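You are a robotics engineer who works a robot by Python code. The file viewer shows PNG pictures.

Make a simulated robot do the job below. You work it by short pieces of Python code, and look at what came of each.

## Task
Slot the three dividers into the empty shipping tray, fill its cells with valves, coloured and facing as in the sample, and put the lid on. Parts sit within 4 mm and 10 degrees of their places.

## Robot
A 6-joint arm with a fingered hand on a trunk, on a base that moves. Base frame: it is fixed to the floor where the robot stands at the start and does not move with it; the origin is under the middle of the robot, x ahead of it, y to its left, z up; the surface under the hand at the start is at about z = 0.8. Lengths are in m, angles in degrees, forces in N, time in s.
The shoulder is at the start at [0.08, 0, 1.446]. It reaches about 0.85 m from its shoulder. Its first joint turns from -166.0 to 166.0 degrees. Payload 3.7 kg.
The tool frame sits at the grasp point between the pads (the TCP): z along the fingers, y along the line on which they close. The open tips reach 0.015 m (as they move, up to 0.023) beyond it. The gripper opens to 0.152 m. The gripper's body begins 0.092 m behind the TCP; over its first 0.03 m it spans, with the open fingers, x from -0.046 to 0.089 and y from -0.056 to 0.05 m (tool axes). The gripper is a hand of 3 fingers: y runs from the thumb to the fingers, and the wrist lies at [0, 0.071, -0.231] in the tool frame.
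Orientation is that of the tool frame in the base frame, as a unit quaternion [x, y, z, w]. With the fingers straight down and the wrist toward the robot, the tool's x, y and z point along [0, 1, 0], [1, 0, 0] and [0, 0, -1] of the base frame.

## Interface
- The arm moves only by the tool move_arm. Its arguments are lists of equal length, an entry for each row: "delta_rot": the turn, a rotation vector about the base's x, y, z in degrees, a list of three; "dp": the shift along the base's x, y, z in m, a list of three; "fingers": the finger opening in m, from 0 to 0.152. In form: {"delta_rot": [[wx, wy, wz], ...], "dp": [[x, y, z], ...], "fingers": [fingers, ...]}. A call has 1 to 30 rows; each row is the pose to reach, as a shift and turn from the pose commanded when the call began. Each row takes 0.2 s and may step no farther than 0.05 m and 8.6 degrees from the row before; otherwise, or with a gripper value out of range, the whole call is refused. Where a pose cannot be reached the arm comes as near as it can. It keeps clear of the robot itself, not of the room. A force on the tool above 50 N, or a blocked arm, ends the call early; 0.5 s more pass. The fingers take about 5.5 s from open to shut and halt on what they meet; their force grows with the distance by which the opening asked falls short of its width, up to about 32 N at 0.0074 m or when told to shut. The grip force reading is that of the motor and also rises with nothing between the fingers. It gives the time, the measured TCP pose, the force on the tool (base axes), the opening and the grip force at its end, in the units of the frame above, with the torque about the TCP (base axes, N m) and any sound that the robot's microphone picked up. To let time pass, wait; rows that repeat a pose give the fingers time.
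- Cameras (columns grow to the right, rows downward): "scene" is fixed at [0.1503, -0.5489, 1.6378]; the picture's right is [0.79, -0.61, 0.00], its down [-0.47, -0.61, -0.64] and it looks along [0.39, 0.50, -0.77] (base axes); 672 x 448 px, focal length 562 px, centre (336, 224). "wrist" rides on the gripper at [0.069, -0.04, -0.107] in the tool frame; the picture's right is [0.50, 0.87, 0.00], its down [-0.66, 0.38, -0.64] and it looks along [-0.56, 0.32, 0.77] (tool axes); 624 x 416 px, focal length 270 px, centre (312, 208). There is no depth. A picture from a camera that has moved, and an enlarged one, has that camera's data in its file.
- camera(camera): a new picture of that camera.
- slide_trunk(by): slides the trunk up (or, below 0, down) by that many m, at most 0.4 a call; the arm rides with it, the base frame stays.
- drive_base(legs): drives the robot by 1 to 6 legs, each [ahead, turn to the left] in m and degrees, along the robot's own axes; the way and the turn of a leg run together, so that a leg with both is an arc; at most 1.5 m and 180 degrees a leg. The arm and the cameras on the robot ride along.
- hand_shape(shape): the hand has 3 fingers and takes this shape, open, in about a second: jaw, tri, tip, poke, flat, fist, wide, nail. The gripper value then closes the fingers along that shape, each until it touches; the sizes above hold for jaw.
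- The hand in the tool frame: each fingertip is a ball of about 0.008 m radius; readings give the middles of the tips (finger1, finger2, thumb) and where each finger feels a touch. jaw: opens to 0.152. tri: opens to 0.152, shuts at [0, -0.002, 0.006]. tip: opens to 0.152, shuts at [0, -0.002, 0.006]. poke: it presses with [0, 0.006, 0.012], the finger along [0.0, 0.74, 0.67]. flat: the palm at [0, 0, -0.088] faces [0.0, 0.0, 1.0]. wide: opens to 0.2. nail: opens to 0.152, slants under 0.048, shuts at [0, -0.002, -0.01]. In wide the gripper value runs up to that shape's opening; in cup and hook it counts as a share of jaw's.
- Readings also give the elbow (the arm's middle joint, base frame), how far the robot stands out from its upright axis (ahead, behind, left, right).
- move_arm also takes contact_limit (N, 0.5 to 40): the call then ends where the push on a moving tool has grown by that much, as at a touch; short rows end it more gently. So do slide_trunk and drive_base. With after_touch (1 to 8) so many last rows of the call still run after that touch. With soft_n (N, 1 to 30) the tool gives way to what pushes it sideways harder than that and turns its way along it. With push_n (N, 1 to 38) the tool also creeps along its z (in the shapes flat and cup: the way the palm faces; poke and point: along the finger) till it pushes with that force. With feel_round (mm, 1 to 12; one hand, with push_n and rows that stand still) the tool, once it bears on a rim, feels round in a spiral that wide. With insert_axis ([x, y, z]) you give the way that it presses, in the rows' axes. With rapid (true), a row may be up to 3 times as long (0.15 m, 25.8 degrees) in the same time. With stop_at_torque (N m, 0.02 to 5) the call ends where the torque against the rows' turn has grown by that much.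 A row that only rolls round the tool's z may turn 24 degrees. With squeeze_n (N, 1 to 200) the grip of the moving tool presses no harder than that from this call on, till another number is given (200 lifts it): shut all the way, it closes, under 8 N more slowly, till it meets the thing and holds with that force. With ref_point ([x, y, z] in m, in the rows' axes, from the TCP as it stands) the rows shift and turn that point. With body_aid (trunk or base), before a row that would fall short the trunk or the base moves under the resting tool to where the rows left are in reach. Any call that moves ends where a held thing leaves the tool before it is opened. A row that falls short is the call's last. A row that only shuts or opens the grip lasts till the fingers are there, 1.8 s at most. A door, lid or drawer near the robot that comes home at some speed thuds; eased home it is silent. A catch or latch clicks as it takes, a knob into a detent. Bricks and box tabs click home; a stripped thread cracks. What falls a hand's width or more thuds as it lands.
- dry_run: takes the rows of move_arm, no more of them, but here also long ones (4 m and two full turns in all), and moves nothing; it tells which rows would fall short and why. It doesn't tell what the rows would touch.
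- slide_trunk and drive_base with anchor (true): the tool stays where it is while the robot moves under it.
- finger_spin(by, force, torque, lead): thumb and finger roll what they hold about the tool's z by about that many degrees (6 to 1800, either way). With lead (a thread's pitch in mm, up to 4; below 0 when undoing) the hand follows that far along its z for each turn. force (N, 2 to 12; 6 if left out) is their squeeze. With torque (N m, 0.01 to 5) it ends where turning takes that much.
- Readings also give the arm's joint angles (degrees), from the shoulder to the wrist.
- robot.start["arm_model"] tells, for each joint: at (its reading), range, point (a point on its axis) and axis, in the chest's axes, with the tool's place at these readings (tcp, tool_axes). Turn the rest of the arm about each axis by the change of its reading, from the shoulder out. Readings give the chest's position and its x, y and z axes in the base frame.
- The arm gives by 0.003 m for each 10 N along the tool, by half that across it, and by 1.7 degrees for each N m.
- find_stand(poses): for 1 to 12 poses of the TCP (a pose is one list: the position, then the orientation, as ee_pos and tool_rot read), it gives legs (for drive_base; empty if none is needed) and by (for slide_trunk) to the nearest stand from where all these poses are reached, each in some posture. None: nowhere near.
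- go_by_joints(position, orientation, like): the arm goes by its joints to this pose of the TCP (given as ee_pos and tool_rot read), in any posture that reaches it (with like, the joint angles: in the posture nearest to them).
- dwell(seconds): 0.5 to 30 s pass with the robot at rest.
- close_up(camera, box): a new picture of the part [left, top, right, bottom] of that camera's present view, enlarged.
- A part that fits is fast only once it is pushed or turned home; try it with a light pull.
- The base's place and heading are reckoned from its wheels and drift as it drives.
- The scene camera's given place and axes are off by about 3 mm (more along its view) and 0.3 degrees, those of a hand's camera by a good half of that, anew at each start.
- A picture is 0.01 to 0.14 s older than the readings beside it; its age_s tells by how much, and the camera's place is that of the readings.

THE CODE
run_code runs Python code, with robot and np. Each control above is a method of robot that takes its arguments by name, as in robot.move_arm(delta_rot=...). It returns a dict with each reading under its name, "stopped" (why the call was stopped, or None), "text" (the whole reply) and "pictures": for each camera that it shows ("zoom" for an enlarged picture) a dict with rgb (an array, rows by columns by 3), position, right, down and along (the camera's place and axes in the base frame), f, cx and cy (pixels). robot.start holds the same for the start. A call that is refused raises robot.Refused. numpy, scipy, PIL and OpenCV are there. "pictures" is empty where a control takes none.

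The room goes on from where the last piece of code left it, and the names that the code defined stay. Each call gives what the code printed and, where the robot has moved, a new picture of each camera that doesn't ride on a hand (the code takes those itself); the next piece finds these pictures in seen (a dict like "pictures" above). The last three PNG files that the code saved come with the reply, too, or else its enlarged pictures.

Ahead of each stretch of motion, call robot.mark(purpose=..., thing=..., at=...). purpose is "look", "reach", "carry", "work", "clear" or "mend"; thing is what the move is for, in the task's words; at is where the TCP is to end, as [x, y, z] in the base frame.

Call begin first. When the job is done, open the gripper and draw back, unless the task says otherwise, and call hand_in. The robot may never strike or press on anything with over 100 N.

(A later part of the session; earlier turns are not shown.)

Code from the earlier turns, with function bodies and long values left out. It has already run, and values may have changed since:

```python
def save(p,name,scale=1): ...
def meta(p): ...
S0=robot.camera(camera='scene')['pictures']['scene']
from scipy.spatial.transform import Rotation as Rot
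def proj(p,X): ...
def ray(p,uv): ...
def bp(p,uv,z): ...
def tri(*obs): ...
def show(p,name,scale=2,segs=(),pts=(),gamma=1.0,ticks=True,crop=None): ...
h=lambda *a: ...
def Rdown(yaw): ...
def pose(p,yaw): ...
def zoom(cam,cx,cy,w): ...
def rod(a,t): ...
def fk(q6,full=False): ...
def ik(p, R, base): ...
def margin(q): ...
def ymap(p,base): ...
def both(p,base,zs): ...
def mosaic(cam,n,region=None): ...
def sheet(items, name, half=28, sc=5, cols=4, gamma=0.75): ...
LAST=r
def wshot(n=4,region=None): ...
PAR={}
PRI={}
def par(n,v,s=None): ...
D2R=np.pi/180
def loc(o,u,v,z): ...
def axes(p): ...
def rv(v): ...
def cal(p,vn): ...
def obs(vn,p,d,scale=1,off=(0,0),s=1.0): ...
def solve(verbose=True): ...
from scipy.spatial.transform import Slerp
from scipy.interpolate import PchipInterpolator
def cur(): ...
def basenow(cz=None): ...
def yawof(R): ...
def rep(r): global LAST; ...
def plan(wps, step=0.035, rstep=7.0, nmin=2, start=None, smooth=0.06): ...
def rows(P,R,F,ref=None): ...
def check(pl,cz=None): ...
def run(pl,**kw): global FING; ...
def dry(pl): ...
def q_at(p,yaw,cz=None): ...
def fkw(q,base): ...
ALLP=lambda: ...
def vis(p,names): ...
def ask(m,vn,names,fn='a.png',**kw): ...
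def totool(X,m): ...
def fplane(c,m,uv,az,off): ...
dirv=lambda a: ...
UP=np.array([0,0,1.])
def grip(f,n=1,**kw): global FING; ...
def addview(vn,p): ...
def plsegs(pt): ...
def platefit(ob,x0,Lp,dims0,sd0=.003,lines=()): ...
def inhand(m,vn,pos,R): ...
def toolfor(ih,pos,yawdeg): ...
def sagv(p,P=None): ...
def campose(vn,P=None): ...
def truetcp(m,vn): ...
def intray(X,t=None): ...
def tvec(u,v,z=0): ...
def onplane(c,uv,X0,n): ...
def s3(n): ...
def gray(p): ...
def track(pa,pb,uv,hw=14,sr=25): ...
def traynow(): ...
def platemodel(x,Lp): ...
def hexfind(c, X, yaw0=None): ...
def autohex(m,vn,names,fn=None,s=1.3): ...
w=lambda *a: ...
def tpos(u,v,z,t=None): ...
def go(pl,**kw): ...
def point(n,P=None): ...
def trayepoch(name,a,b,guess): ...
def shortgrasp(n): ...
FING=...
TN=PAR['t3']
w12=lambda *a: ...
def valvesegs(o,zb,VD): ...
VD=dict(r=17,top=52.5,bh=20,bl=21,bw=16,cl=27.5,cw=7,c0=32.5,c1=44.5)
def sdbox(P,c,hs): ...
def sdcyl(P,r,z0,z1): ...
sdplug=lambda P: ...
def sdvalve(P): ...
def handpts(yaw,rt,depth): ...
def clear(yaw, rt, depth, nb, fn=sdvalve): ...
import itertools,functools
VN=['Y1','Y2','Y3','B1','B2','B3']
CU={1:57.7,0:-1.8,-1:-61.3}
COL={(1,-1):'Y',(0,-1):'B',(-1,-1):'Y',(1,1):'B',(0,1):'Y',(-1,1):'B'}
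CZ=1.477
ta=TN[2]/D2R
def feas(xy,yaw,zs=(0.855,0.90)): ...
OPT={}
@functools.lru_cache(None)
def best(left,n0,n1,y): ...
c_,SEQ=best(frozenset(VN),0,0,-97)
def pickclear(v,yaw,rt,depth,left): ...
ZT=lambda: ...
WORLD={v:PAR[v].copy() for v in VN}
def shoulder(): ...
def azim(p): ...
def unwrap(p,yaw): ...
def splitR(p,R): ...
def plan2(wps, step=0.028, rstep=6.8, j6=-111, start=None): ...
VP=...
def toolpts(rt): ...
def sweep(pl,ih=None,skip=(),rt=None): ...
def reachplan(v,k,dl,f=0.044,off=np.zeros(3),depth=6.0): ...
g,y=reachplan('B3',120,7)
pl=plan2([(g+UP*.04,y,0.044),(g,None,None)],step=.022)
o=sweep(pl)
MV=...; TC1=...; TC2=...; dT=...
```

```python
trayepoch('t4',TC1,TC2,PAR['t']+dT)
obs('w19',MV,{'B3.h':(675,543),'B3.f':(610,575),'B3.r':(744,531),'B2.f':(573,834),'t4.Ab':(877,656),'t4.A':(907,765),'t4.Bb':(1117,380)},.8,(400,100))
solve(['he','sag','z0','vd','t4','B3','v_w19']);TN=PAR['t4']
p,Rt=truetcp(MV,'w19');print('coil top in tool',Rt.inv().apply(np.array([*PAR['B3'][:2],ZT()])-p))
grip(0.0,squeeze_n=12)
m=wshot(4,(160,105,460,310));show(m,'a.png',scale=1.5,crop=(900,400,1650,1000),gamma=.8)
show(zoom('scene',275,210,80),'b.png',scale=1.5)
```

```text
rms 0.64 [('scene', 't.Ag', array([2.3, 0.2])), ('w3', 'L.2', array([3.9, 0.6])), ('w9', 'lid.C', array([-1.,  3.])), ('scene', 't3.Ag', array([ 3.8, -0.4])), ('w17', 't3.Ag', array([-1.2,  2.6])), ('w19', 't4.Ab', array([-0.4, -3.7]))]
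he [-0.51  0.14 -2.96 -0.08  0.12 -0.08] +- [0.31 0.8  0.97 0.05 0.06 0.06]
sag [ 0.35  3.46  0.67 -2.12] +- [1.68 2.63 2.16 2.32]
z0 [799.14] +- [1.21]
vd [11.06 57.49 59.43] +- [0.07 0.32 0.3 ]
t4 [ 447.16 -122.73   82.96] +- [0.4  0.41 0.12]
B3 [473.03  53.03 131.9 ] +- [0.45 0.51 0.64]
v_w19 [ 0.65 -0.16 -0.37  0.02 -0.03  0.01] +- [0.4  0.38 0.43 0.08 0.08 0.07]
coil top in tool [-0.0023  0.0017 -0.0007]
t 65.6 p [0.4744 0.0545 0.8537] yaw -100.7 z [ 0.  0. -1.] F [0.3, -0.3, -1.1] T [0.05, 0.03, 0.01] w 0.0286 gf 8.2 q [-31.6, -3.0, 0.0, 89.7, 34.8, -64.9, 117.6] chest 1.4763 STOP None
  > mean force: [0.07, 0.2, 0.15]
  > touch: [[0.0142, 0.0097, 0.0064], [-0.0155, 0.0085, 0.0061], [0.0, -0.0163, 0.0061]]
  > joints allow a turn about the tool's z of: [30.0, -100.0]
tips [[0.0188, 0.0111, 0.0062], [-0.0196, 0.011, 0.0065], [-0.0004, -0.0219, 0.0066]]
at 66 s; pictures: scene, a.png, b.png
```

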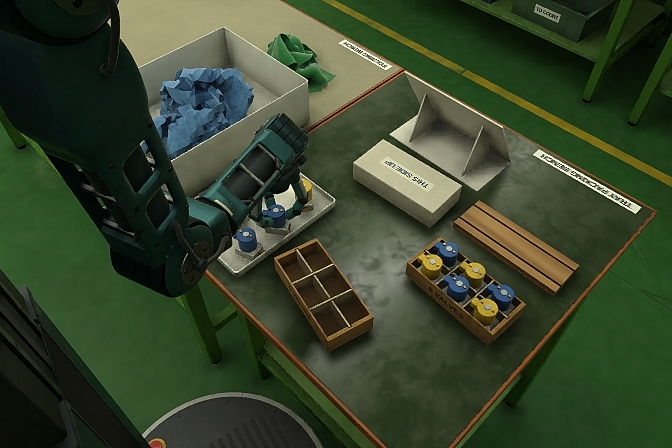

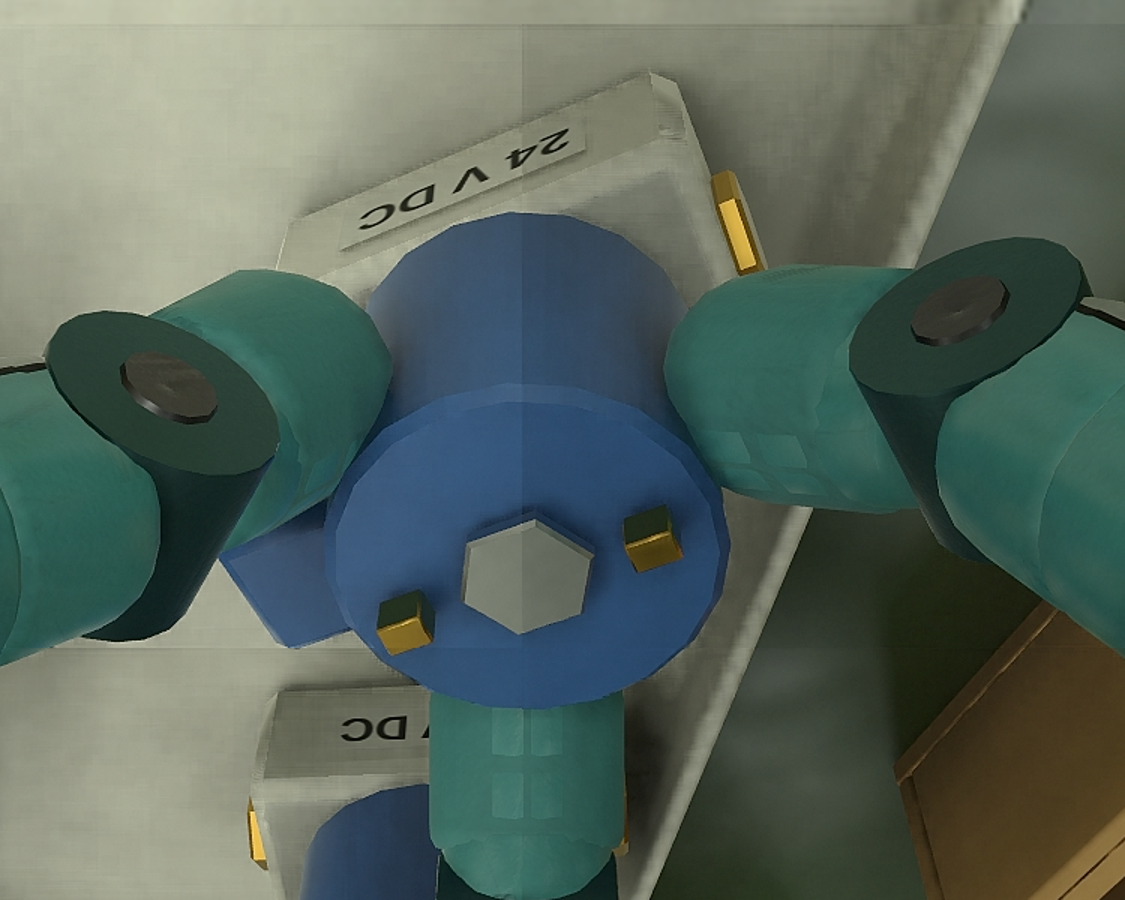

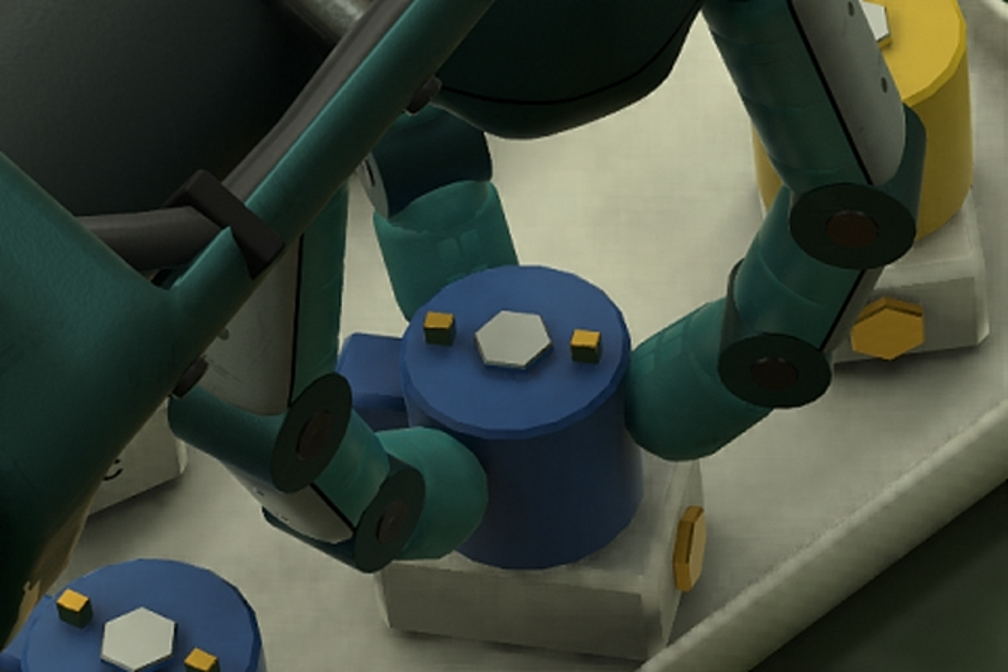

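```python
wv=lambda *a:np.array(a)/1.5+(900,400)
NV=[20]
def newview(m):
    NV[0]+=1;vn='w%d'%NV[0];addview(vn,m);m['vn']=vn;return cal(m,vn)
def standing_inhand(m,hx,f,r_):
    c=newview(m);z0=PAR['z0'][0]
    H=bp(c,wv(*hx),z0+PAR['vd'][1]);A=bp(c,wv(*f),z0+PAR['vd'][2]);B=bp(c,wv(*r_),z0+PAR['vd'][2]);a=np.arctan2(*(A-B)[1::-1]);C=(2*H+A+B)/4;C[2]=ZT()
    ih=inhand(m,m['vn'],C,rv([0,0,a]));print('valve',C,round(a/D2R,1),'pins',round(np.linalg.norm(A-B)*1000,1),'in tool',ih[0]);return ih
def heldsegs(p,Rt,ih):
    return [(p+Rt.apply(ih[0]+ih[1].apply(s[0])),p+Rt.apply(ih[0]+ih[1].apply(s[1])),*s[2:]) for s in valvesegs([0,0,0],-.0525,VD)]
def traysegs():
    S=[];g=(0,255,0)
    for v in(-40.5,0,40.5):S.append((tpos(-88.3,v,0),tpos(88.3,v,0),g))
    for u in(-88.3,-29.8,29.8,88.3):S.append((tpos(u,-40.5,0),tpos(u,40.5,0),g))
    return S
def cellpose(ih,cell,lift):
    g,Rg=toolfor(ih,tpos(CU[cell[0]],20.75*cell[1],18+lift),TN[2]/D2R);return g-sagv(g),Rg
def hoverlook(ih,cell):
    global MH,ZH
    MH=wshot(4,(0,0,624,310));c=newview(MH);p,Rt=truetcp(MH,MH['vn'])
    show(c,'a.png',scale=1,crop=(548,150,1948,1200),gamma=.75,segs=heldsegs(p,Rt,ih)+traysegs())
    uv=proj(cal(S0,'scene'),tpos(CU[cell[0]],20.75*cell[1],15));ZH=zoom('scene',uv[0],uv[1],100);show(cal(ZH,'scene'),'b.png',scale=1.6,gamma=.7,segs=heldsegs(p,Rt,ih)+traysegs())
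    print('top',intray(p+Rt.apply(ih[0]),TN),'bottom',intray(p+Rt.apply(ih[0]+ih[1].apply([0,0,-.0525])),TN),'want',CU[cell[0]],20.75*cell[1])
IH=standing_inhand(m,(527,579),(407,638),(657,555))
g,Rg=cellpose(IH,(1,1),41);p0,R0=cur()
pl=plan2([(p0+UP*.022,None,None),(p0+[0,-.012,.055],None,None),(g+[0,.003,.018],Rg,None),(g,None,None)],step=.018);o=sweep(pl,IH,skip=['B3'])
if min([v[0] for v in o.values()]+[9])>3:
    robot.mark(purpose='carry',thing='blue valve',at=(g-UP*.041).tolist());go(pl);hoverlook(IH,(1,1))
```

```text
valve [0.4711 0.0515 0.8547] 132.4 pins 22.3 in tool [-0.0028  0.0032 -0.0004]
lean max 0.0
clearances mm (row): {('hand', 'B2'): (10.6, 0.0), ('held', 'tray'): (6.7, 13.9)}
rows 14 min [-32. -15.  91.  15. -76. 119.] max [-15.  -3. 114.  34. -58. 157.] maxstep [2. 2. 4. 4. 3. 6.] end [-15. -15. 110.  15. -58. 156.]
t 68.8 p [ 0.4776 -0.0697  0.896 ] yaw -150.3 z [-0.    -0.004 -1.   ] F [-0.3, -0.6, -1.7] T [-0.05, -0.02, 0.01] w 0.0292 gf 11.9 q [-15.1, -15.3, 0.0, 110.5, 15.2, -58.1, 155.7] chest 1.4763 STOP None
  > touch: [[0.0141, 0.009, 0.0062], [-0.0149, 0.0094, 0.0063], [0.0, -0.0168, 0.0056]]
  > joints allow a turn about the tool's z of: [10.0, -90.0]
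top [56.57 19.5  59.91] bottom [56.34 19.52  7.41] want 57.7 20.75
at 69 s; pictures: scene, a.png, b.png
```

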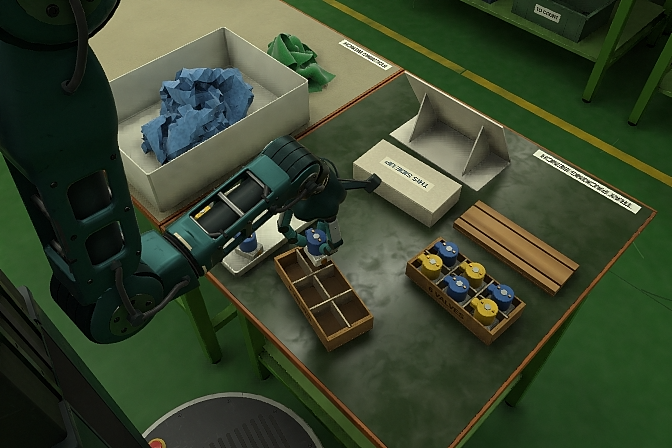

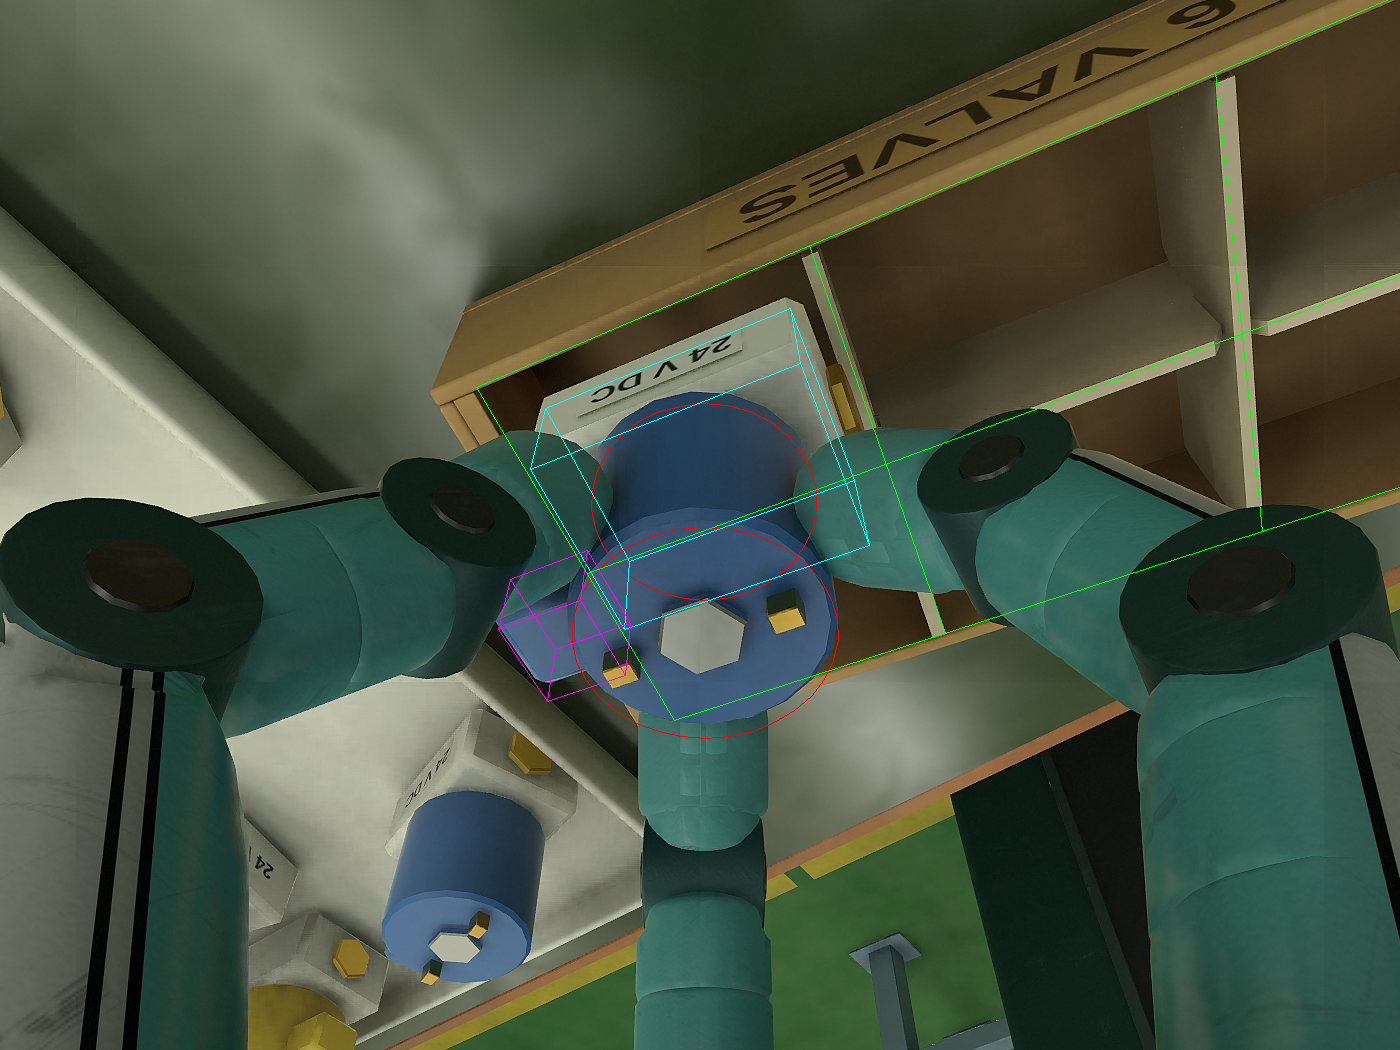

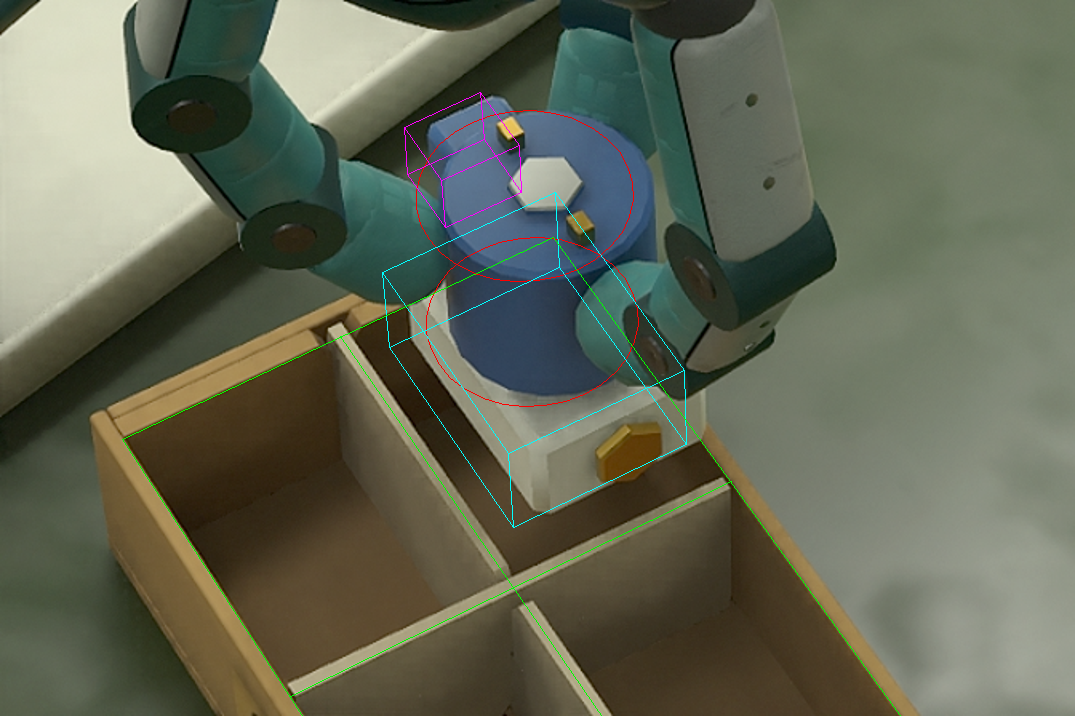

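```python
wh=lambda *a:np.array(a,float)+(548,150)
obs(MH['vn'],MH,{'t4.B':(429,391),'t4.Bb':(466,303),'B2.h':(455,948),'B2.r':(479,931),'B2.f':(430,977)},1,(548,150))
solve(['he','sag','z0','vd','t4','v_'+MH['vn']]);TN=PAR['t4']
c=cal(MH,MH['vn']);cs=cal(ZH,'scene');p,Rt=truetcp(MH,MH['vn'])
for a,b in [((702,638),(545,183)),((621,678),(510,127)),((787,620),(580,222))]:
    X,e=tri((c,wh(*a)),(cs,np.array(b)/1.6));print(intray(X,TN),e,Rt.inv().apply(X-p))
print(LAST['fingertips'])
X,e=tri((c,wh(702,638)),(cs,np.array((545,183))/1.6))
IH=(Rt.inv().apply(X-UP*.0019-p),IH[1])
def redraw(ih):
    p,Rt=truetcp(MH,MH['vn'])
    show(cal(MH,MH['vn']),'a.png',scale=1.5,crop=(900,350,1650,950),gamma=.75,segs=heldsegs(p,Rt,ih)+traysegs())
    show(cal(ZH,'scene'),'b.png',scale=1.6,gamma=.7,segs=heldsegs(p,Rt,ih)+traysegs())
    print('top',intray(p+Rt.apply(ih[0]),TN),'bottom',intray(p+Rt.apply(ih[0]+ih[1].apply([0,0,-.0525])),TN))
redraw(IH)
```

```text
rms 0.65 [('scene', 't.Ag', array([2.3, 0.3])), ('w3', 'L.2', array([3.9, 0.6])), ('w9', 'lid.C', array([-1.,  3.])), ('scene', 't3.Ag', array([ 3.9, -0.4])), ('w17', 't3.Ag', array([-1.2,  2.6])), ('w19', 'B2.f', array([0.6, 2.2])), ('w19', 't4.Ab', array([-0.5, -3.9]))]
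he [-0.49  0.09 -2.98 -0.07  0.12 -0.07] +- [0.3  0.8  0.97 0.05 0.06 0.06]
sag [ 0.51  2.94  0.93 -2.17] +- [1.66 2.57 2.15 2.32]
z0 [799.16] +- [1.21]
vd [11.04 57.58 59.48] +- [0.07 0.31 0.3 ]
t4 [ 447.31 -122.6    82.94] +- [0.36 0.37 0.12]
v_w22 [-0.05 -0.17 -0.38 -0.04 -0.   -0.02] +- [0.35 0.36 0.38 0.07 0.07 0.07]
[55.29 22.37 62.54] [0.1, 0.1] [-0.0002  0.0013 -0.0036]
[66.25 22.3  64.92] [0.2, 0.2] [-0.009  -0.0052 -0.006 ]
[44.25 22.43 64.76] [0.1, 0.1] [ 0.0087  0.0079 -0.0057]
[[0.0188, 0.0111, 0.0062], [-0.0188, 0.0117, 0.0062], [-0.0004, -0.0219, 0.0066]]
top [55.29 22.37 60.64] bottom [55.03 22.39  8.14]
at 69 s; pictures: a.png, b.png
```

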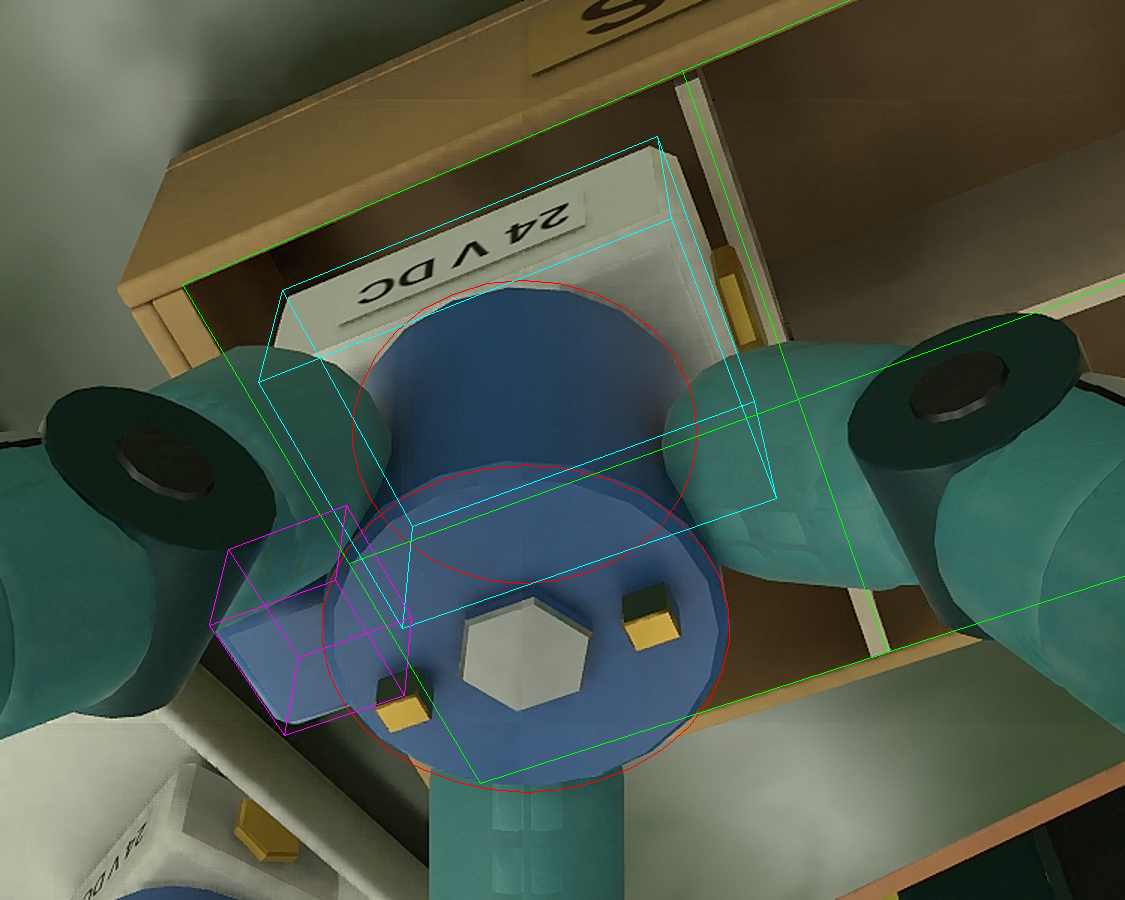

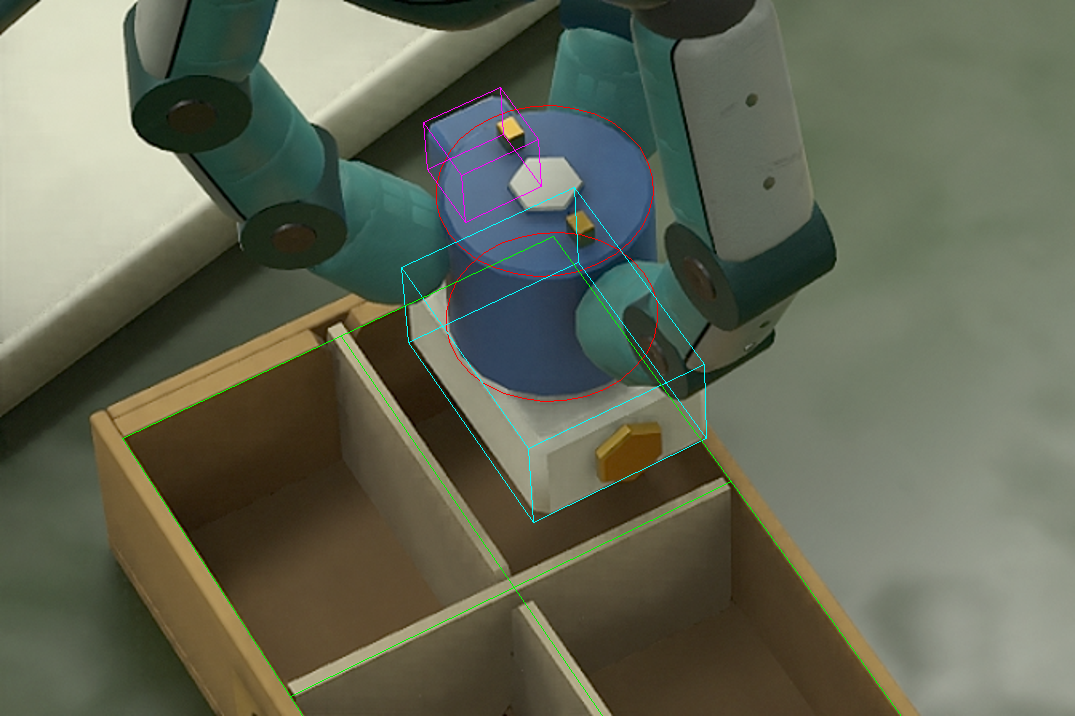

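```python
def lower(du,dv,dz,lim=3):
    p0,R0=cur();pl=plan([(p0+tvec(du,dv,-3),None,None),(p0+tvec(du,dv,-dz),None,None)],step=0.005)
    r=run(pl,contact_limit=lim);print('sank',round((p0[2]-r['ee_pos'][2])*1000,1));return (p0[2]-r['ee_pos'][2])*1000
def peek(cell):
    m=wshot(4,(160,0,460,310));show(m,'a.png',scale=1,crop=(750,250,1750,1050),gamma=.75)
    uv=proj(cal(S0,'scene'),tpos(CU[cell[0]],20.75*cell[1],10));show(zoom('scene',uv[0],uv[1],100),'b.png',scale=1.4,gamma=.7)
s=lower(2.5,-1.5,43)
if s>40:
    robot.mark(purpose='clear',thing='blue valve',at=(cur()[0]+UP*.03).tolist());grip(0.040)
peek((1,1))
```

```text
t 71.8 p [ 0.4776 -0.067   0.8534] yaw -150.3 z [-0.    -0.004 -1.   ] F [-0.6, 0.0, -0.5] T [0.02, -0.03, -0.01] w 0.0294 gf 12.2 q [-15.8, -14.4, 0.0, 100.4, 16.5, -49.0, 153.4] chest 1.4763 STOP stopped in row 11: the force on the tool changed by as much as was asked; the commanded pose now lies on the row's line, as far along as the tool got
  > touch: [[0.0139, 0.0093, 0.0062], [-0.0153, 0.0094, 0.0063], [-0.0001, -0.017, 0.0056]]
  > joints allow a turn about the tool's z of: [10.0, -110.0]
  > stopped in row 11: the force on the tool changed by as much as was asked; the commanded pose now lies on the row's line, as far along as the tool got
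sank 42.6
t 73.1 p [ 0.4773 -0.067   0.8537] yaw -150.3 z [-0.    -0.004 -1.   ] F [-0.2, 0.4, 1.1] T [0.04, -0.02, -0.04] w 0.0388 gf 0.0 q [-15.8, -14.4, 0.0, 100.5, 16.5, -49.1, 153.4] chest 1.4763 STOP None
  > mean force: [0.22, -0.25, 0.49]
  > touch: [-, -, [-0.005, -0.0307, 0.0149]]
  > joints allow a turn about the tool's z of: [10.0, -110.0]
tips [[0.0232, 0.0136, 0.0058], [-0.0237, 0.0146, 0.0056], [-0.0003, -0.0282, 0.0056]]
at 73 s; pictures: scene, a.png, b.png
```

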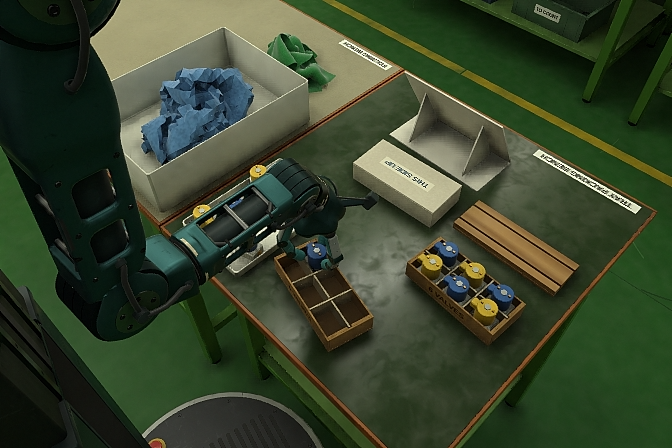

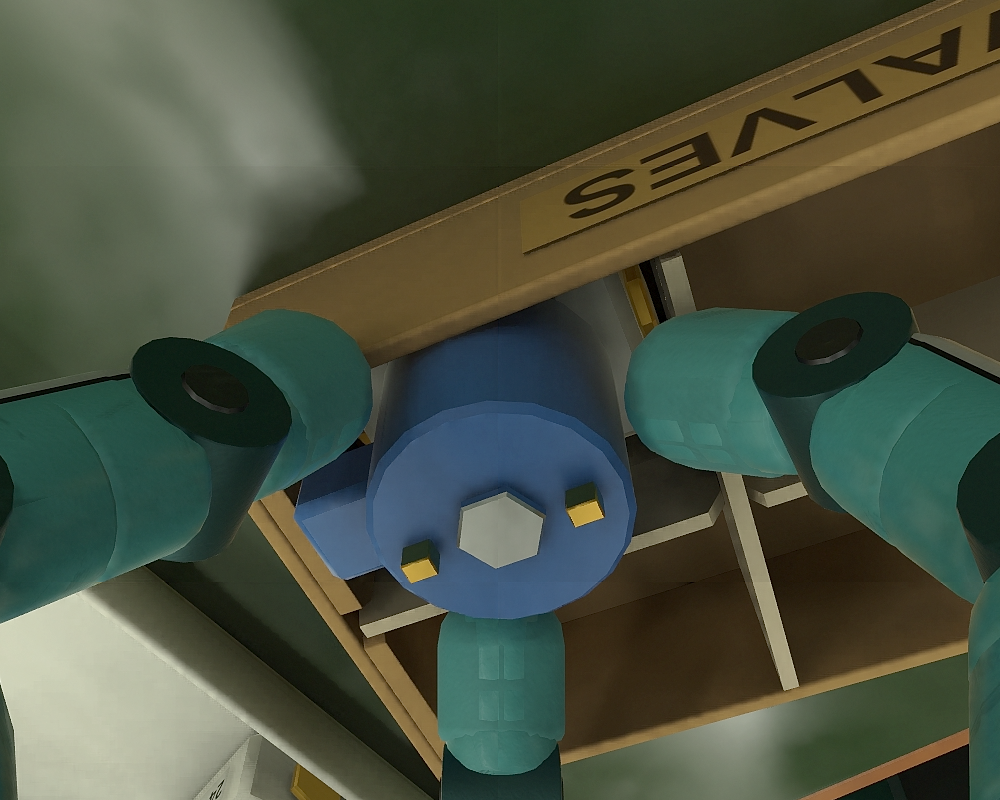

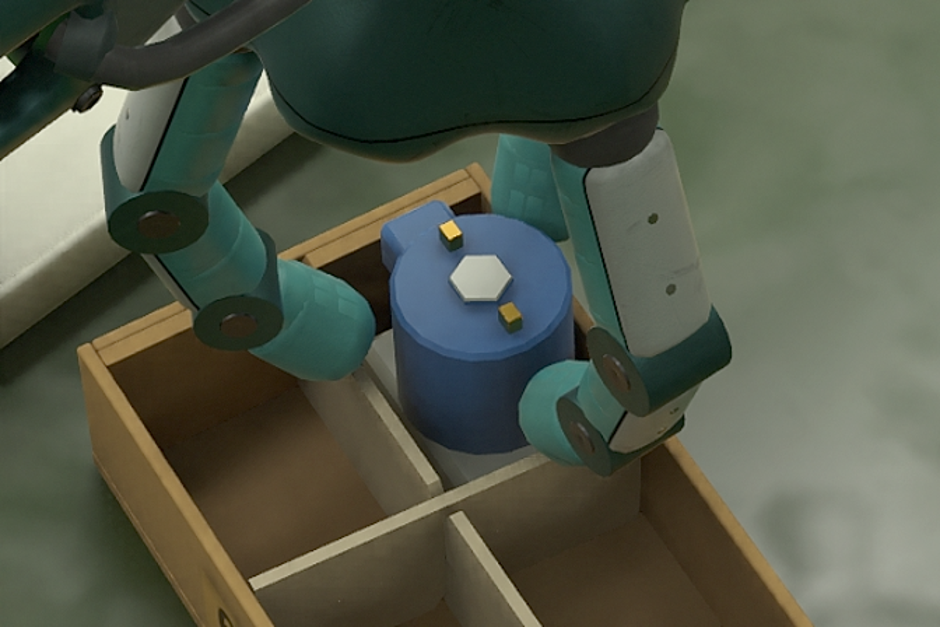

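```python
PRI['z0']=(np.array([.8006]),np.array([.0003]))
solve(['he','sag','z0','t4','Y2']);TN=PAR['t4']
for v in VN:WORLD[v]=PAR[v].copy()
def placed(v,cell):WORLD[v]=np.array([*tpos(CU[cell[0]],20.75*cell[1],0)[:2],TN[2]])
placed('B3',(1,1))
def atgrasp(v):
    global MV
    MV=wshot(4,(0,0,624,310));c=newview(MV);show(c,'a.png',scale=1,crop=(548,150,1948,1200),gamma=.8,pts=vis(c,[n for n in ALLP() if n[:2] in LEFT]))
    print(LAST['fingertips'])
LEFT=['Y1','Y2','Y3','B1','B2']
g,y=reachplan('Y2',0,14,depth=6.5);print(g,y);p0,R0=cur()
pl=plan2([(p0+UP*.026,None,None),(p0+[.004,.035,.042],yawof(R0)+8,None),(g+UP*.034,y,0.044),(g,None,None)],step=.024);o=sweep(pl)
if min([v[0] for k,v in o.items() if v[1]>0.5]+[9])>1.5:
    robot.mark(purpose='reach',thing='yellow valve',at=g.tolist());go(pl);atgrasp('Y2')
    dT,TC1,TC2=traynow();show(zoom('scene',322,295,170),'b.png',gamma=.7,scale=1.5)
```

```text
rms 0.65 [('scene', 't.Ag', array([2.3, 0.3])), ('w3', 'L.2', array([3.9, 0.6])), ('w9', 'lid.C', array([-1. ,  3.1])), ('scene', 't3.Ag', array([ 3.8, -0.4])), ('w17', 't3.Ag', array([-1.2,  2.6])), ('w19', 'B2.f', array([0.6, 2.2])), ('w19', 't4.Ab', array([-0.5, -3.9]))]
he [-0.48  0.92 -3.93 -0.07  0.12 -0.06] +- [0.3  0.36 0.54 0.05 0.06 0.06]
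sag [ 0.59  2.94  0.7  -2.41] +- [1.66 2.56 2.14 2.33]
z0 [800.53] +- [0.3]
t4 [ 447.36 -122.6    82.94] +- [0.35 0.37 0.12]
Y2 [ 503.42  159.45 -105.23] +- [0.53 0.73 1.14]
[0.5034 0.1601 0.8548] -91.23288257912591
lean max 0.0
clearances mm (row): {('hand', 'B3'): (1.6, 1.0), ('hand', 'tray'): (1.5, 0.0), ('hand', 'Y2'): (4.7, 15.0), ('hand', 'B1'): (15.6, 15.0)}
rows 15 min [-44. -15.  70.  15. -67. 118.] max [-16.  13. 109.  35. -51. 156.] maxstep [4. 4. 6. 2. 3. 5.] end [-44.  13.  70.  35. -60. 118.]
t 76.6 p [0.5026 0.1604 0.8546] yaw -91.4 z [-0.002  0.002 -1.   ] F [-0.9, 0.0, -0.1] T [0.02, -0.01, 0.02] w 0.0428 gf 0.0 q [-43.8, 13.2, 0.0, 69.7, 35.1, -60.1, 117.6] chest 1.4763 STOP None
  > joints allow a turn about the tool's z of: [30.0, -80.0]
[[0.0257, 0.0154, 0.0063], [-0.0256, 0.0152, 0.0067], [0.0001, -0.0302, 0.0056]]
A [ 2.41 -0.05] 0.99; B [2.44 0.  ] 0.97; D [ 2.41 -0.11] 0.98; Db [ 2.52 -0.01] 0.92; Cb [ 2.47 -0.09] 0.89; 
tray shift [ 2.45 -0.05] 0.01
at 77 s; pictures: scene, a.png, b.png
```

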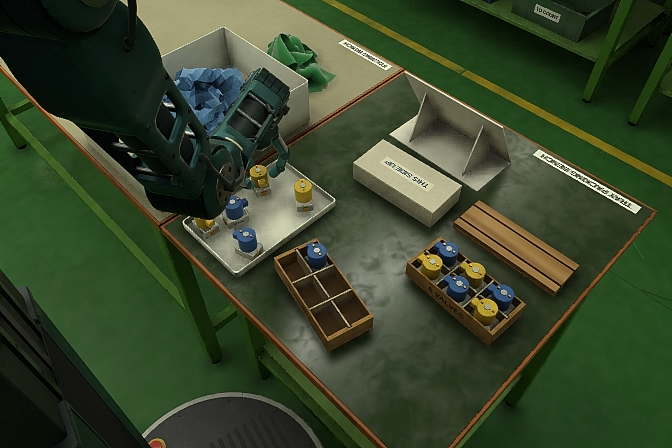

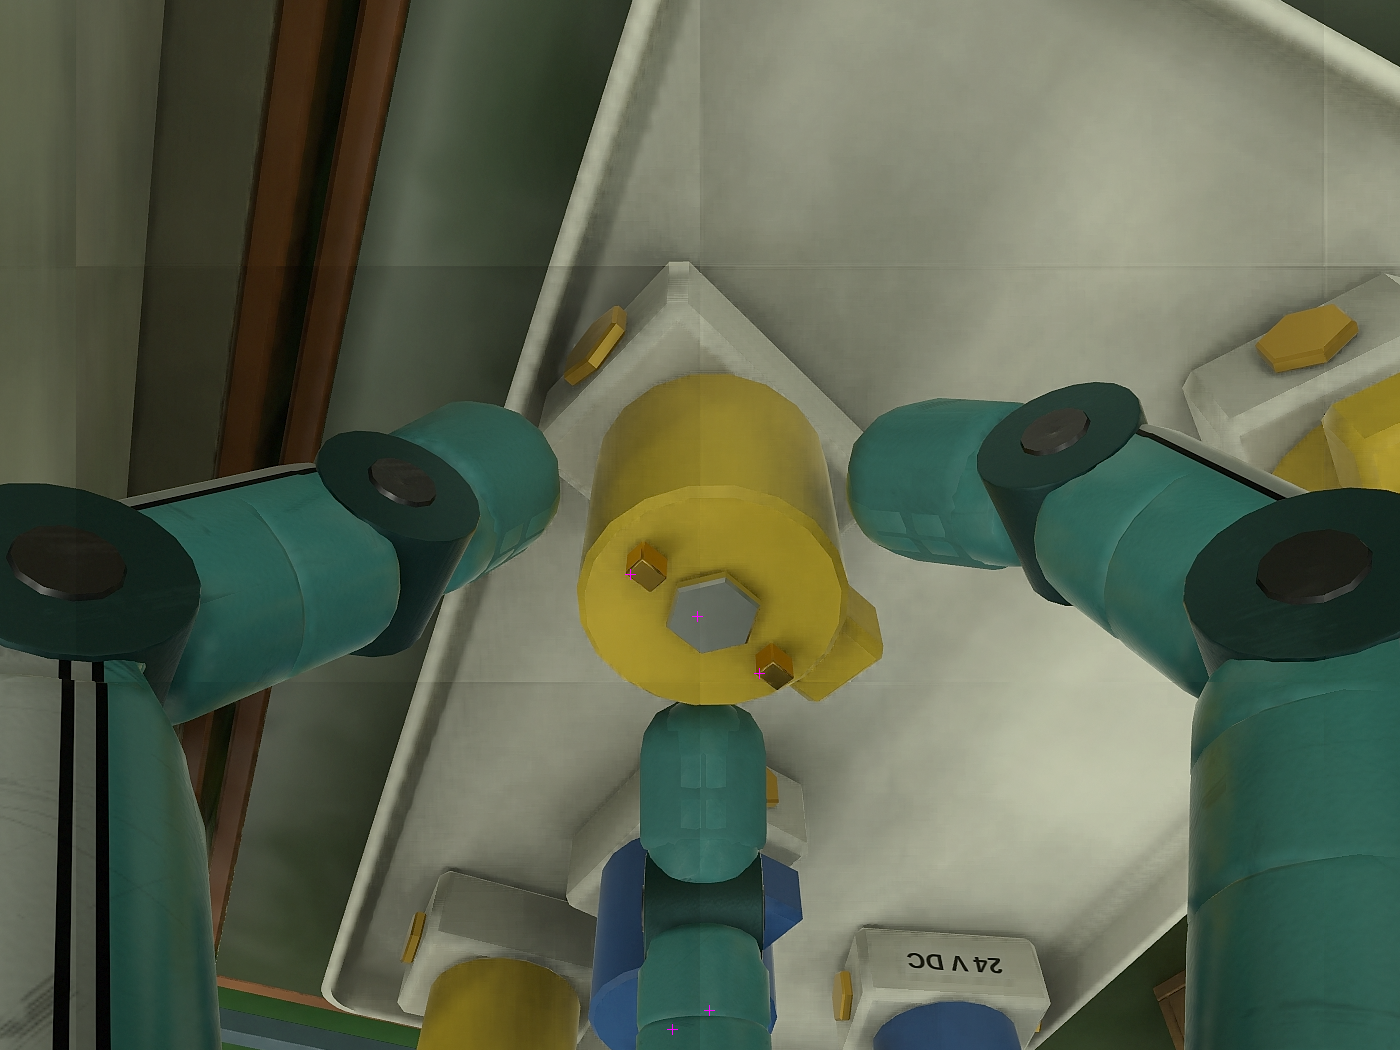

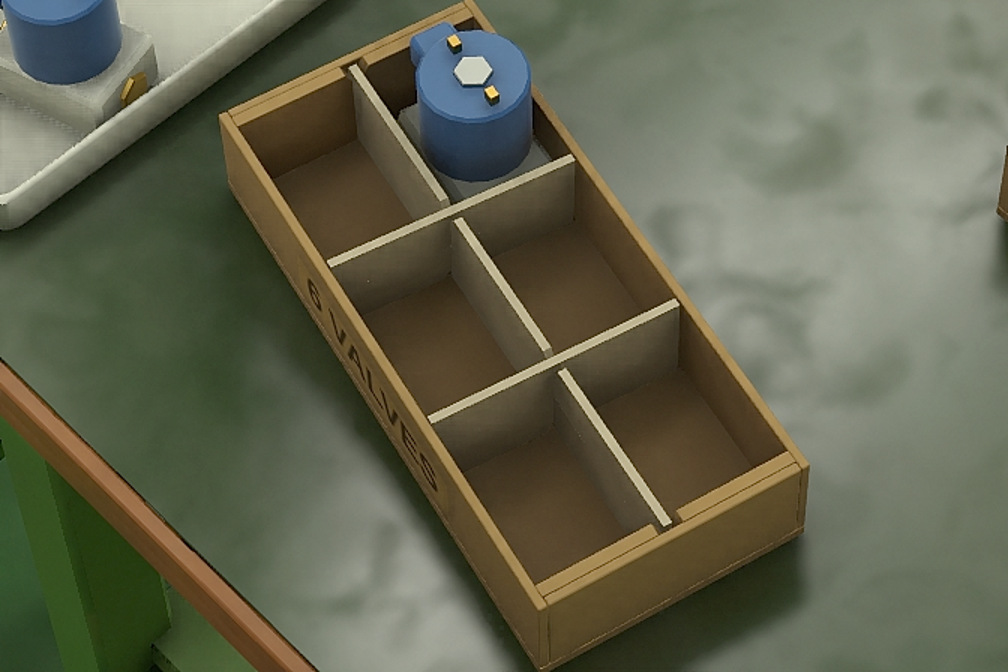

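```python
def take(v,hx,f,r_,extra={},depth=6.5,lim=.004):
    global FING,TN,MG
    obs(MV['vn'],MV,{v+'.h':hx,v+'.f':f,v+'.r':r_,**extra},1,(548,150));solve([v]);TN=PAR['t']+dT
    for o in LEFT:WORLD[o]=PAR[o].copy()
    p,Rt=truetcp(MV,MV['vn']);c=cal(MV,MV['vn']);X=bp(c,wh(*hx),PAR['z0'][0]+PAR['vd'][1]);X[2]=ZT()+(6-depth)/1000
    d=X-p-Rt.apply([-.0002,.001,0]);print('offset',d);assert np.linalg.norm(d)<lim
    r=rep(robot.move_arm(dp=[d.tolist()]*2,delta_rot=[[0,0,0]]*2,fingers=[FING-.004,0.0],squeeze_n=12));FING=0.0;print(r['fingertips'])
    LEFT.remove(v);MG=wshot(4,(160,105,460,310));show(MG,'a.png',scale=1.5,crop=(900,400,1650,1000),gamma=.8)
take('Y2',(712,617),(775,676),(648,577))
def seated(cell):
    X=tpos(CU[cell[0]],20.75*cell[1],20);uv=proj(cal(S0,'scene'),X);z=cal(zoom('scene',uv[0],uv[1],112),'scene');u,a=hexfind(z,X)
    return intray(bp(z,u,X[2]),TN)-[CU[cell[0]],20.75*cell[1],20],round(a)
print(seated((1,1)))
```

```text
rms 0.65 [('scene', 't.Ag', array([2.2, 0.2])), ('w3', 'L.2', array([3.9, 0.6])), ('w9', 'lid.C', array([-1. ,  3.1])), ('scene', 't3.Ag', array([ 3.8, -0.4])), ('w17', 't3.Ag', array([-1.2,  2.6])), ('w19', 'B2.f', array([0.7, 2.4])), ('w19', 't4.Ab', array([-0.6, -4. ]))]
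Y2 [ 503.87  158.89 -105.34] +- [0.46 0.67 0.52]
offset [ 0.0019 -0.0009  0.0002]
t 77.9 p [0.5043 0.16   0.8539] yaw -91.4 z [-0.002  0.002 -1.   ] F [-0.8, -0.3, -0.1] T [0.03, 0.0, 0.03] w 0.0297 gf 8.4 q [-43.6, 13.4, 0.0, 69.5, 35.2, -60.2, 117.4] chest 1.4763 STOP None
  > touch: [[0.0144, 0.0086, 0.0066], [-0.0141, 0.0073, 0.0066], [0.0003, -0.0165, 0.0068]]
  > joints allow a turn about the tool's z of: [30.0, -80.0]
[[0.0195, 0.0112, 0.0062], [-0.0192, 0.0112, 0.0067], [0.0001, -0.0238, 0.0063]]
(array([-0.82,  2.48,  0.  ]), 78)
at 78 s; pictures: scene, a.png
```

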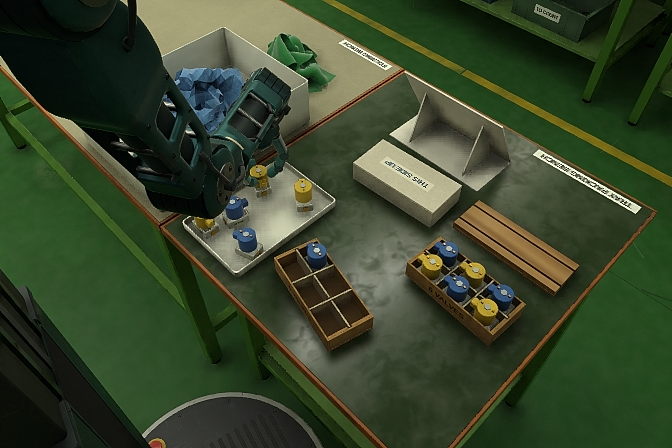

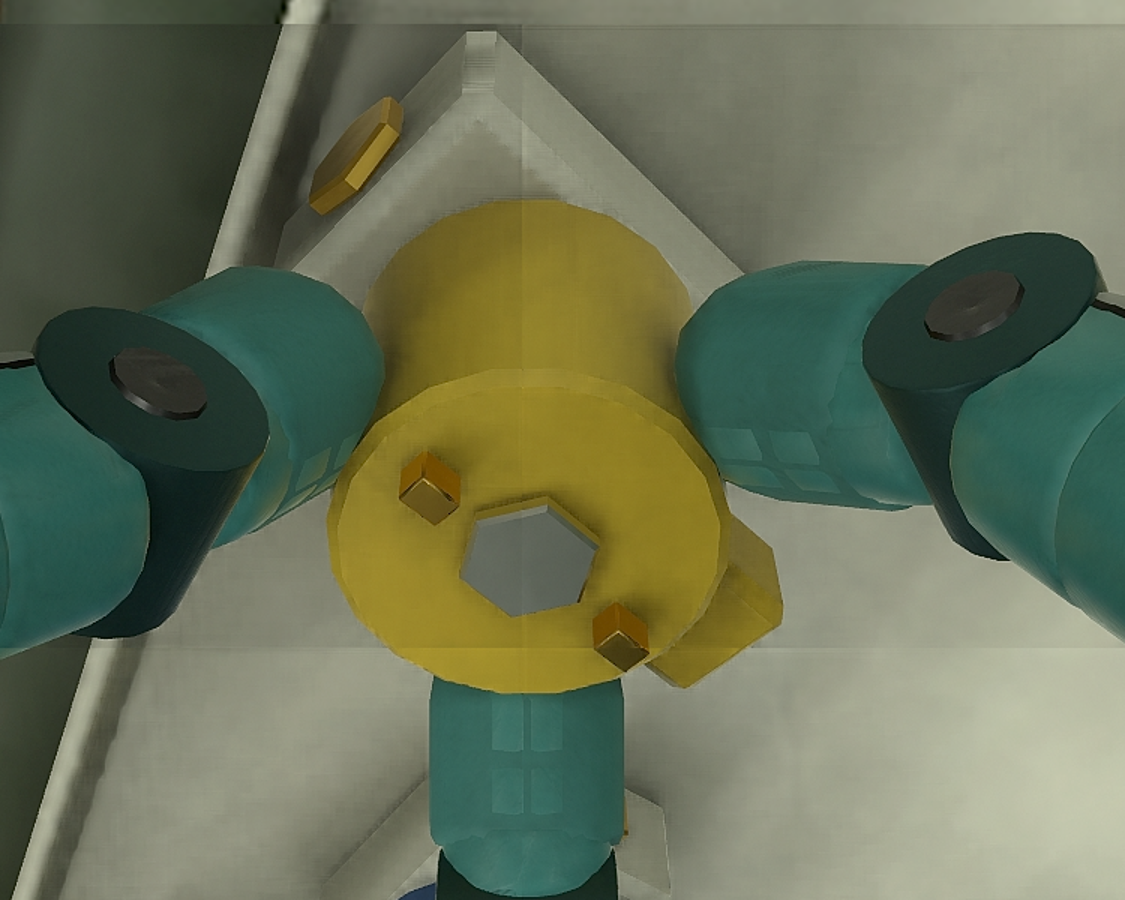

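```python
ACC=np.array([.5052,.1586]);DIFFS=[np.array(x)/1000 for x in[(0,0),(.85,1.75),(-.8,.6),(.3,.6),(-.7,.9),(-.9,1.4)]]
def mv(**kw):
    global ACC
    r=robot.move_arm(**kw);d=np.array(kw['dp'][-1])
    ACC=ACC+d[:2]
    if np.linalg.norm(d)>.01:DIFFS.append(np.array(r['ee_pos'][:2])-ACC)
    return r
def cmd():
    p,R=cur();q=p.copy();q[:2]=ACC+np.mean(DIFFS[-10:],0)
    assert np.linalg.norm(q-p)<.004,(q,p)
    return q,R
def run(pl,rel=False,**kw):
    global FING
    P,R,F=pl;ref=cur() if rel else cmd();n=len(P);k=int(np.ceil(n/30));sz=int(np.ceil(n/k))
    for i in range(0,n,sz):
        r=rep(mv(**rows(P[i:i+sz],R[i:i+sz],F[i:i+sz],ref),**kw));FING=float(F[i:i+sz][-1])
        if r['stopped']:break
        j=min(i+sz-1,n-1);ref=(P[j],R[j])
    return r
def held_inhand(m,hx,f,r_):
    c=newview(m);p,Rt=truetcp(m,m['vn']);o=Rt.inv().apply(c['position']-p);D=lambda uv:Rt.inv().apply(ray(c,wv(*uv)))
    ax=np.mean(LAST['fingertips'],0)[:2]*1.5+[0,.0005];d=D(hx);H=o+d*((ax-o[:2])@d[:2])/(d[:2]@d[:2])
    A,B=[o+D(u)*(H[2]-.002-o[2])/D(u)[2] for u in(f,r_)];e=(A-B)/np.linalg.norm(A-B);up=np.array([0,0,-1.])
    print('coil top in tool',H+[0,0,.0019],'pins',round(np.linalg.norm(A-B)*1000,1),'plug az',round(np.degrees(np.arctan2(e[1],e[0])),1))
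    return H+[0,0,.0019],Rot.from_matrix(np.array([e,np.cross(up,e),up]).T)
IH=held_inhand(MG,(529,560),(622,651),(431,500))
g,Rg=cellpose(IH,(1,-1),40);p0,R0=cur();yg=unwrap(g,yawof(Rg));print(g,yg)
pl=plan2([(p0+UP*.025,None,None),(p0+[-.004,-.02,.07],-75,None),(g+[.004,.025,.028],yg-14,None),(g+UP*.008,Rg,None),(g,None,None)],step=.024,rstep=7.5,j6=-112);o=sweep(pl,IH,skip=['Y2']);qs=check(pl)
print(np.c_[pl[0],qs.round(),np.degrees(np.arccos(-pl[1].apply([0,0,1])[:,2])).round()])
```

```text
coil top in tool [ 0.001   0.0011 -0.0021] pins 22.1 plug az 104.8
[ 0.4351 -0.0631  0.8939] 97.66176115158703
lean max 31.0
clearances mm (row): {('hand', 'B1'): (20.2, 0.0), ('held', 'B3'): (6.1, 27.5), ('held', 'tray'): (6.1, 28.9)}
rows 29 min [ -45.  -14.   71.  -39. -117.  -73.] max [-34.  13. 115.  41. -61. 121.] maxstep [ 2.  3.  6.  6.  9. 10.] end [ -40.   -7.  103.  -38. -111.  -73.]
code62:30: RuntimeWarning: invalid value encountered in arccos
  print(np.c_[pl[0],qs.round(),np.degrees(np.arccos(-pl[1].apply([0,0,1])[:,2])).round()])
[[   0.5043    0.16      0.8617  -44.       13.       71.       35.      -61.      119.        0.    ]
 [   0.5043    0.16      0.8772  -44.       13.       76.       34.      -65.      121.        0.    ]
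 [   0.5035    0.1555    0.9     -43.       12.       81.       34.      -71.      120.        0.    ]
 [   0.5016    0.1459    0.9191  -41.       12.       85.       36.      -80.      114.        0.    ]
 [   0.4993    0.136     0.9239  -40.       12.       86.       38.      -87.      107.        0.    ]
 [   0.4968    0.1266    0.9239  -38.       13.       86.       40.      -92.      100.        0.    ]
 [   0.4941    0.1175    0.9239  -37.       13.       85.       41.      -98.       92.        1.    ]
 [   0.4912    0.1089    0.9239  -36.       12.       86.       41.     -103.       84.        2.    ]
 [   0.4883    0.1007    0.9239  -36.       11.       88.       40.     -107.       76.        5.    ]
 [   0.4854    0.0931    0.9238  -35.        9.       91.       38.     -109.       68.        9.    ]
 [   0.4826    0.086     0.9238  -34.        6.       95.       36.     -111.       59.       13.    ]
 [   0.4798    0.0791    0.9238  -34.        3.       98.       33.     -111.       51.       18.    ]
 [   0.4769    0.0721    0.9237  -34.        0.      102.       30.     -111.       42.       22.    ]
 [   0.4737    0.0645    0.9237  -34.       -2.      105.       25.     -111.       33.       25.    ]
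 [   0.4704    0.0568    0.9236  -35.       -5.      107.       21.     -111.       25.       28.    ]
 [   0.467     0.0486    0.9235  -36.       -7.      109.       15.     -111.       18.       30.    ]
 [   0.4636    0.0402    0.9234  -37.       -8.      111.       10.     -111.       11.       31.    ]
 [   0.4601    0.0315    0.9233  -38.       -9.      112.        4.     -112.        4.       31.    ]
 [   0.4567    0.0225    0.9231  -40.      -11.      113.       -2.     -112.       -2.       31.    ]
 [   0.4534    0.0133    0.9229  -42.      -12.      114.       -8.     -111.       -9.       31.    ]
 [   0.4503    0.0037    0.9228  -43.      -13.      115.      -14.     -111.      -15.       30.    ]
 [   0.4473   -0.0061    0.9226  -45.      -14.      115.      -19.     -111.      -22.       28.    ]
 [   0.4447   -0.0151    0.9224  -45.      -13.      114.      -24.     -114.      -30.       24.    ]
 [   0.4424   -0.024     0.9222  -45.      -11.      113.      -28.     -116.      -39.       19.    ]
 [   0.4402   -0.0333    0.922   -45.      -10.      112.      -32.     -117.      -49.       15.    ]
 [   0.4381   -0.0437    0.9205  -44.       -9.      111.      -36.     -116.      -58.       10.    ]
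 [   0.4361   -0.0566    0.9129  -42.       -9.      109.      -38.     -113.      -67.        6.    ]
 [   0.4351   -0.0631    0.9016  -40.       -8.      105.      -39.     -111.      -73.        2.    ]
 [   0.4351   -0.0631    0.8939  -40.       -7.      103.      -38.     -111.      -73.           nan]]
at 78 s; pictures: none, as the robot has not moved
```

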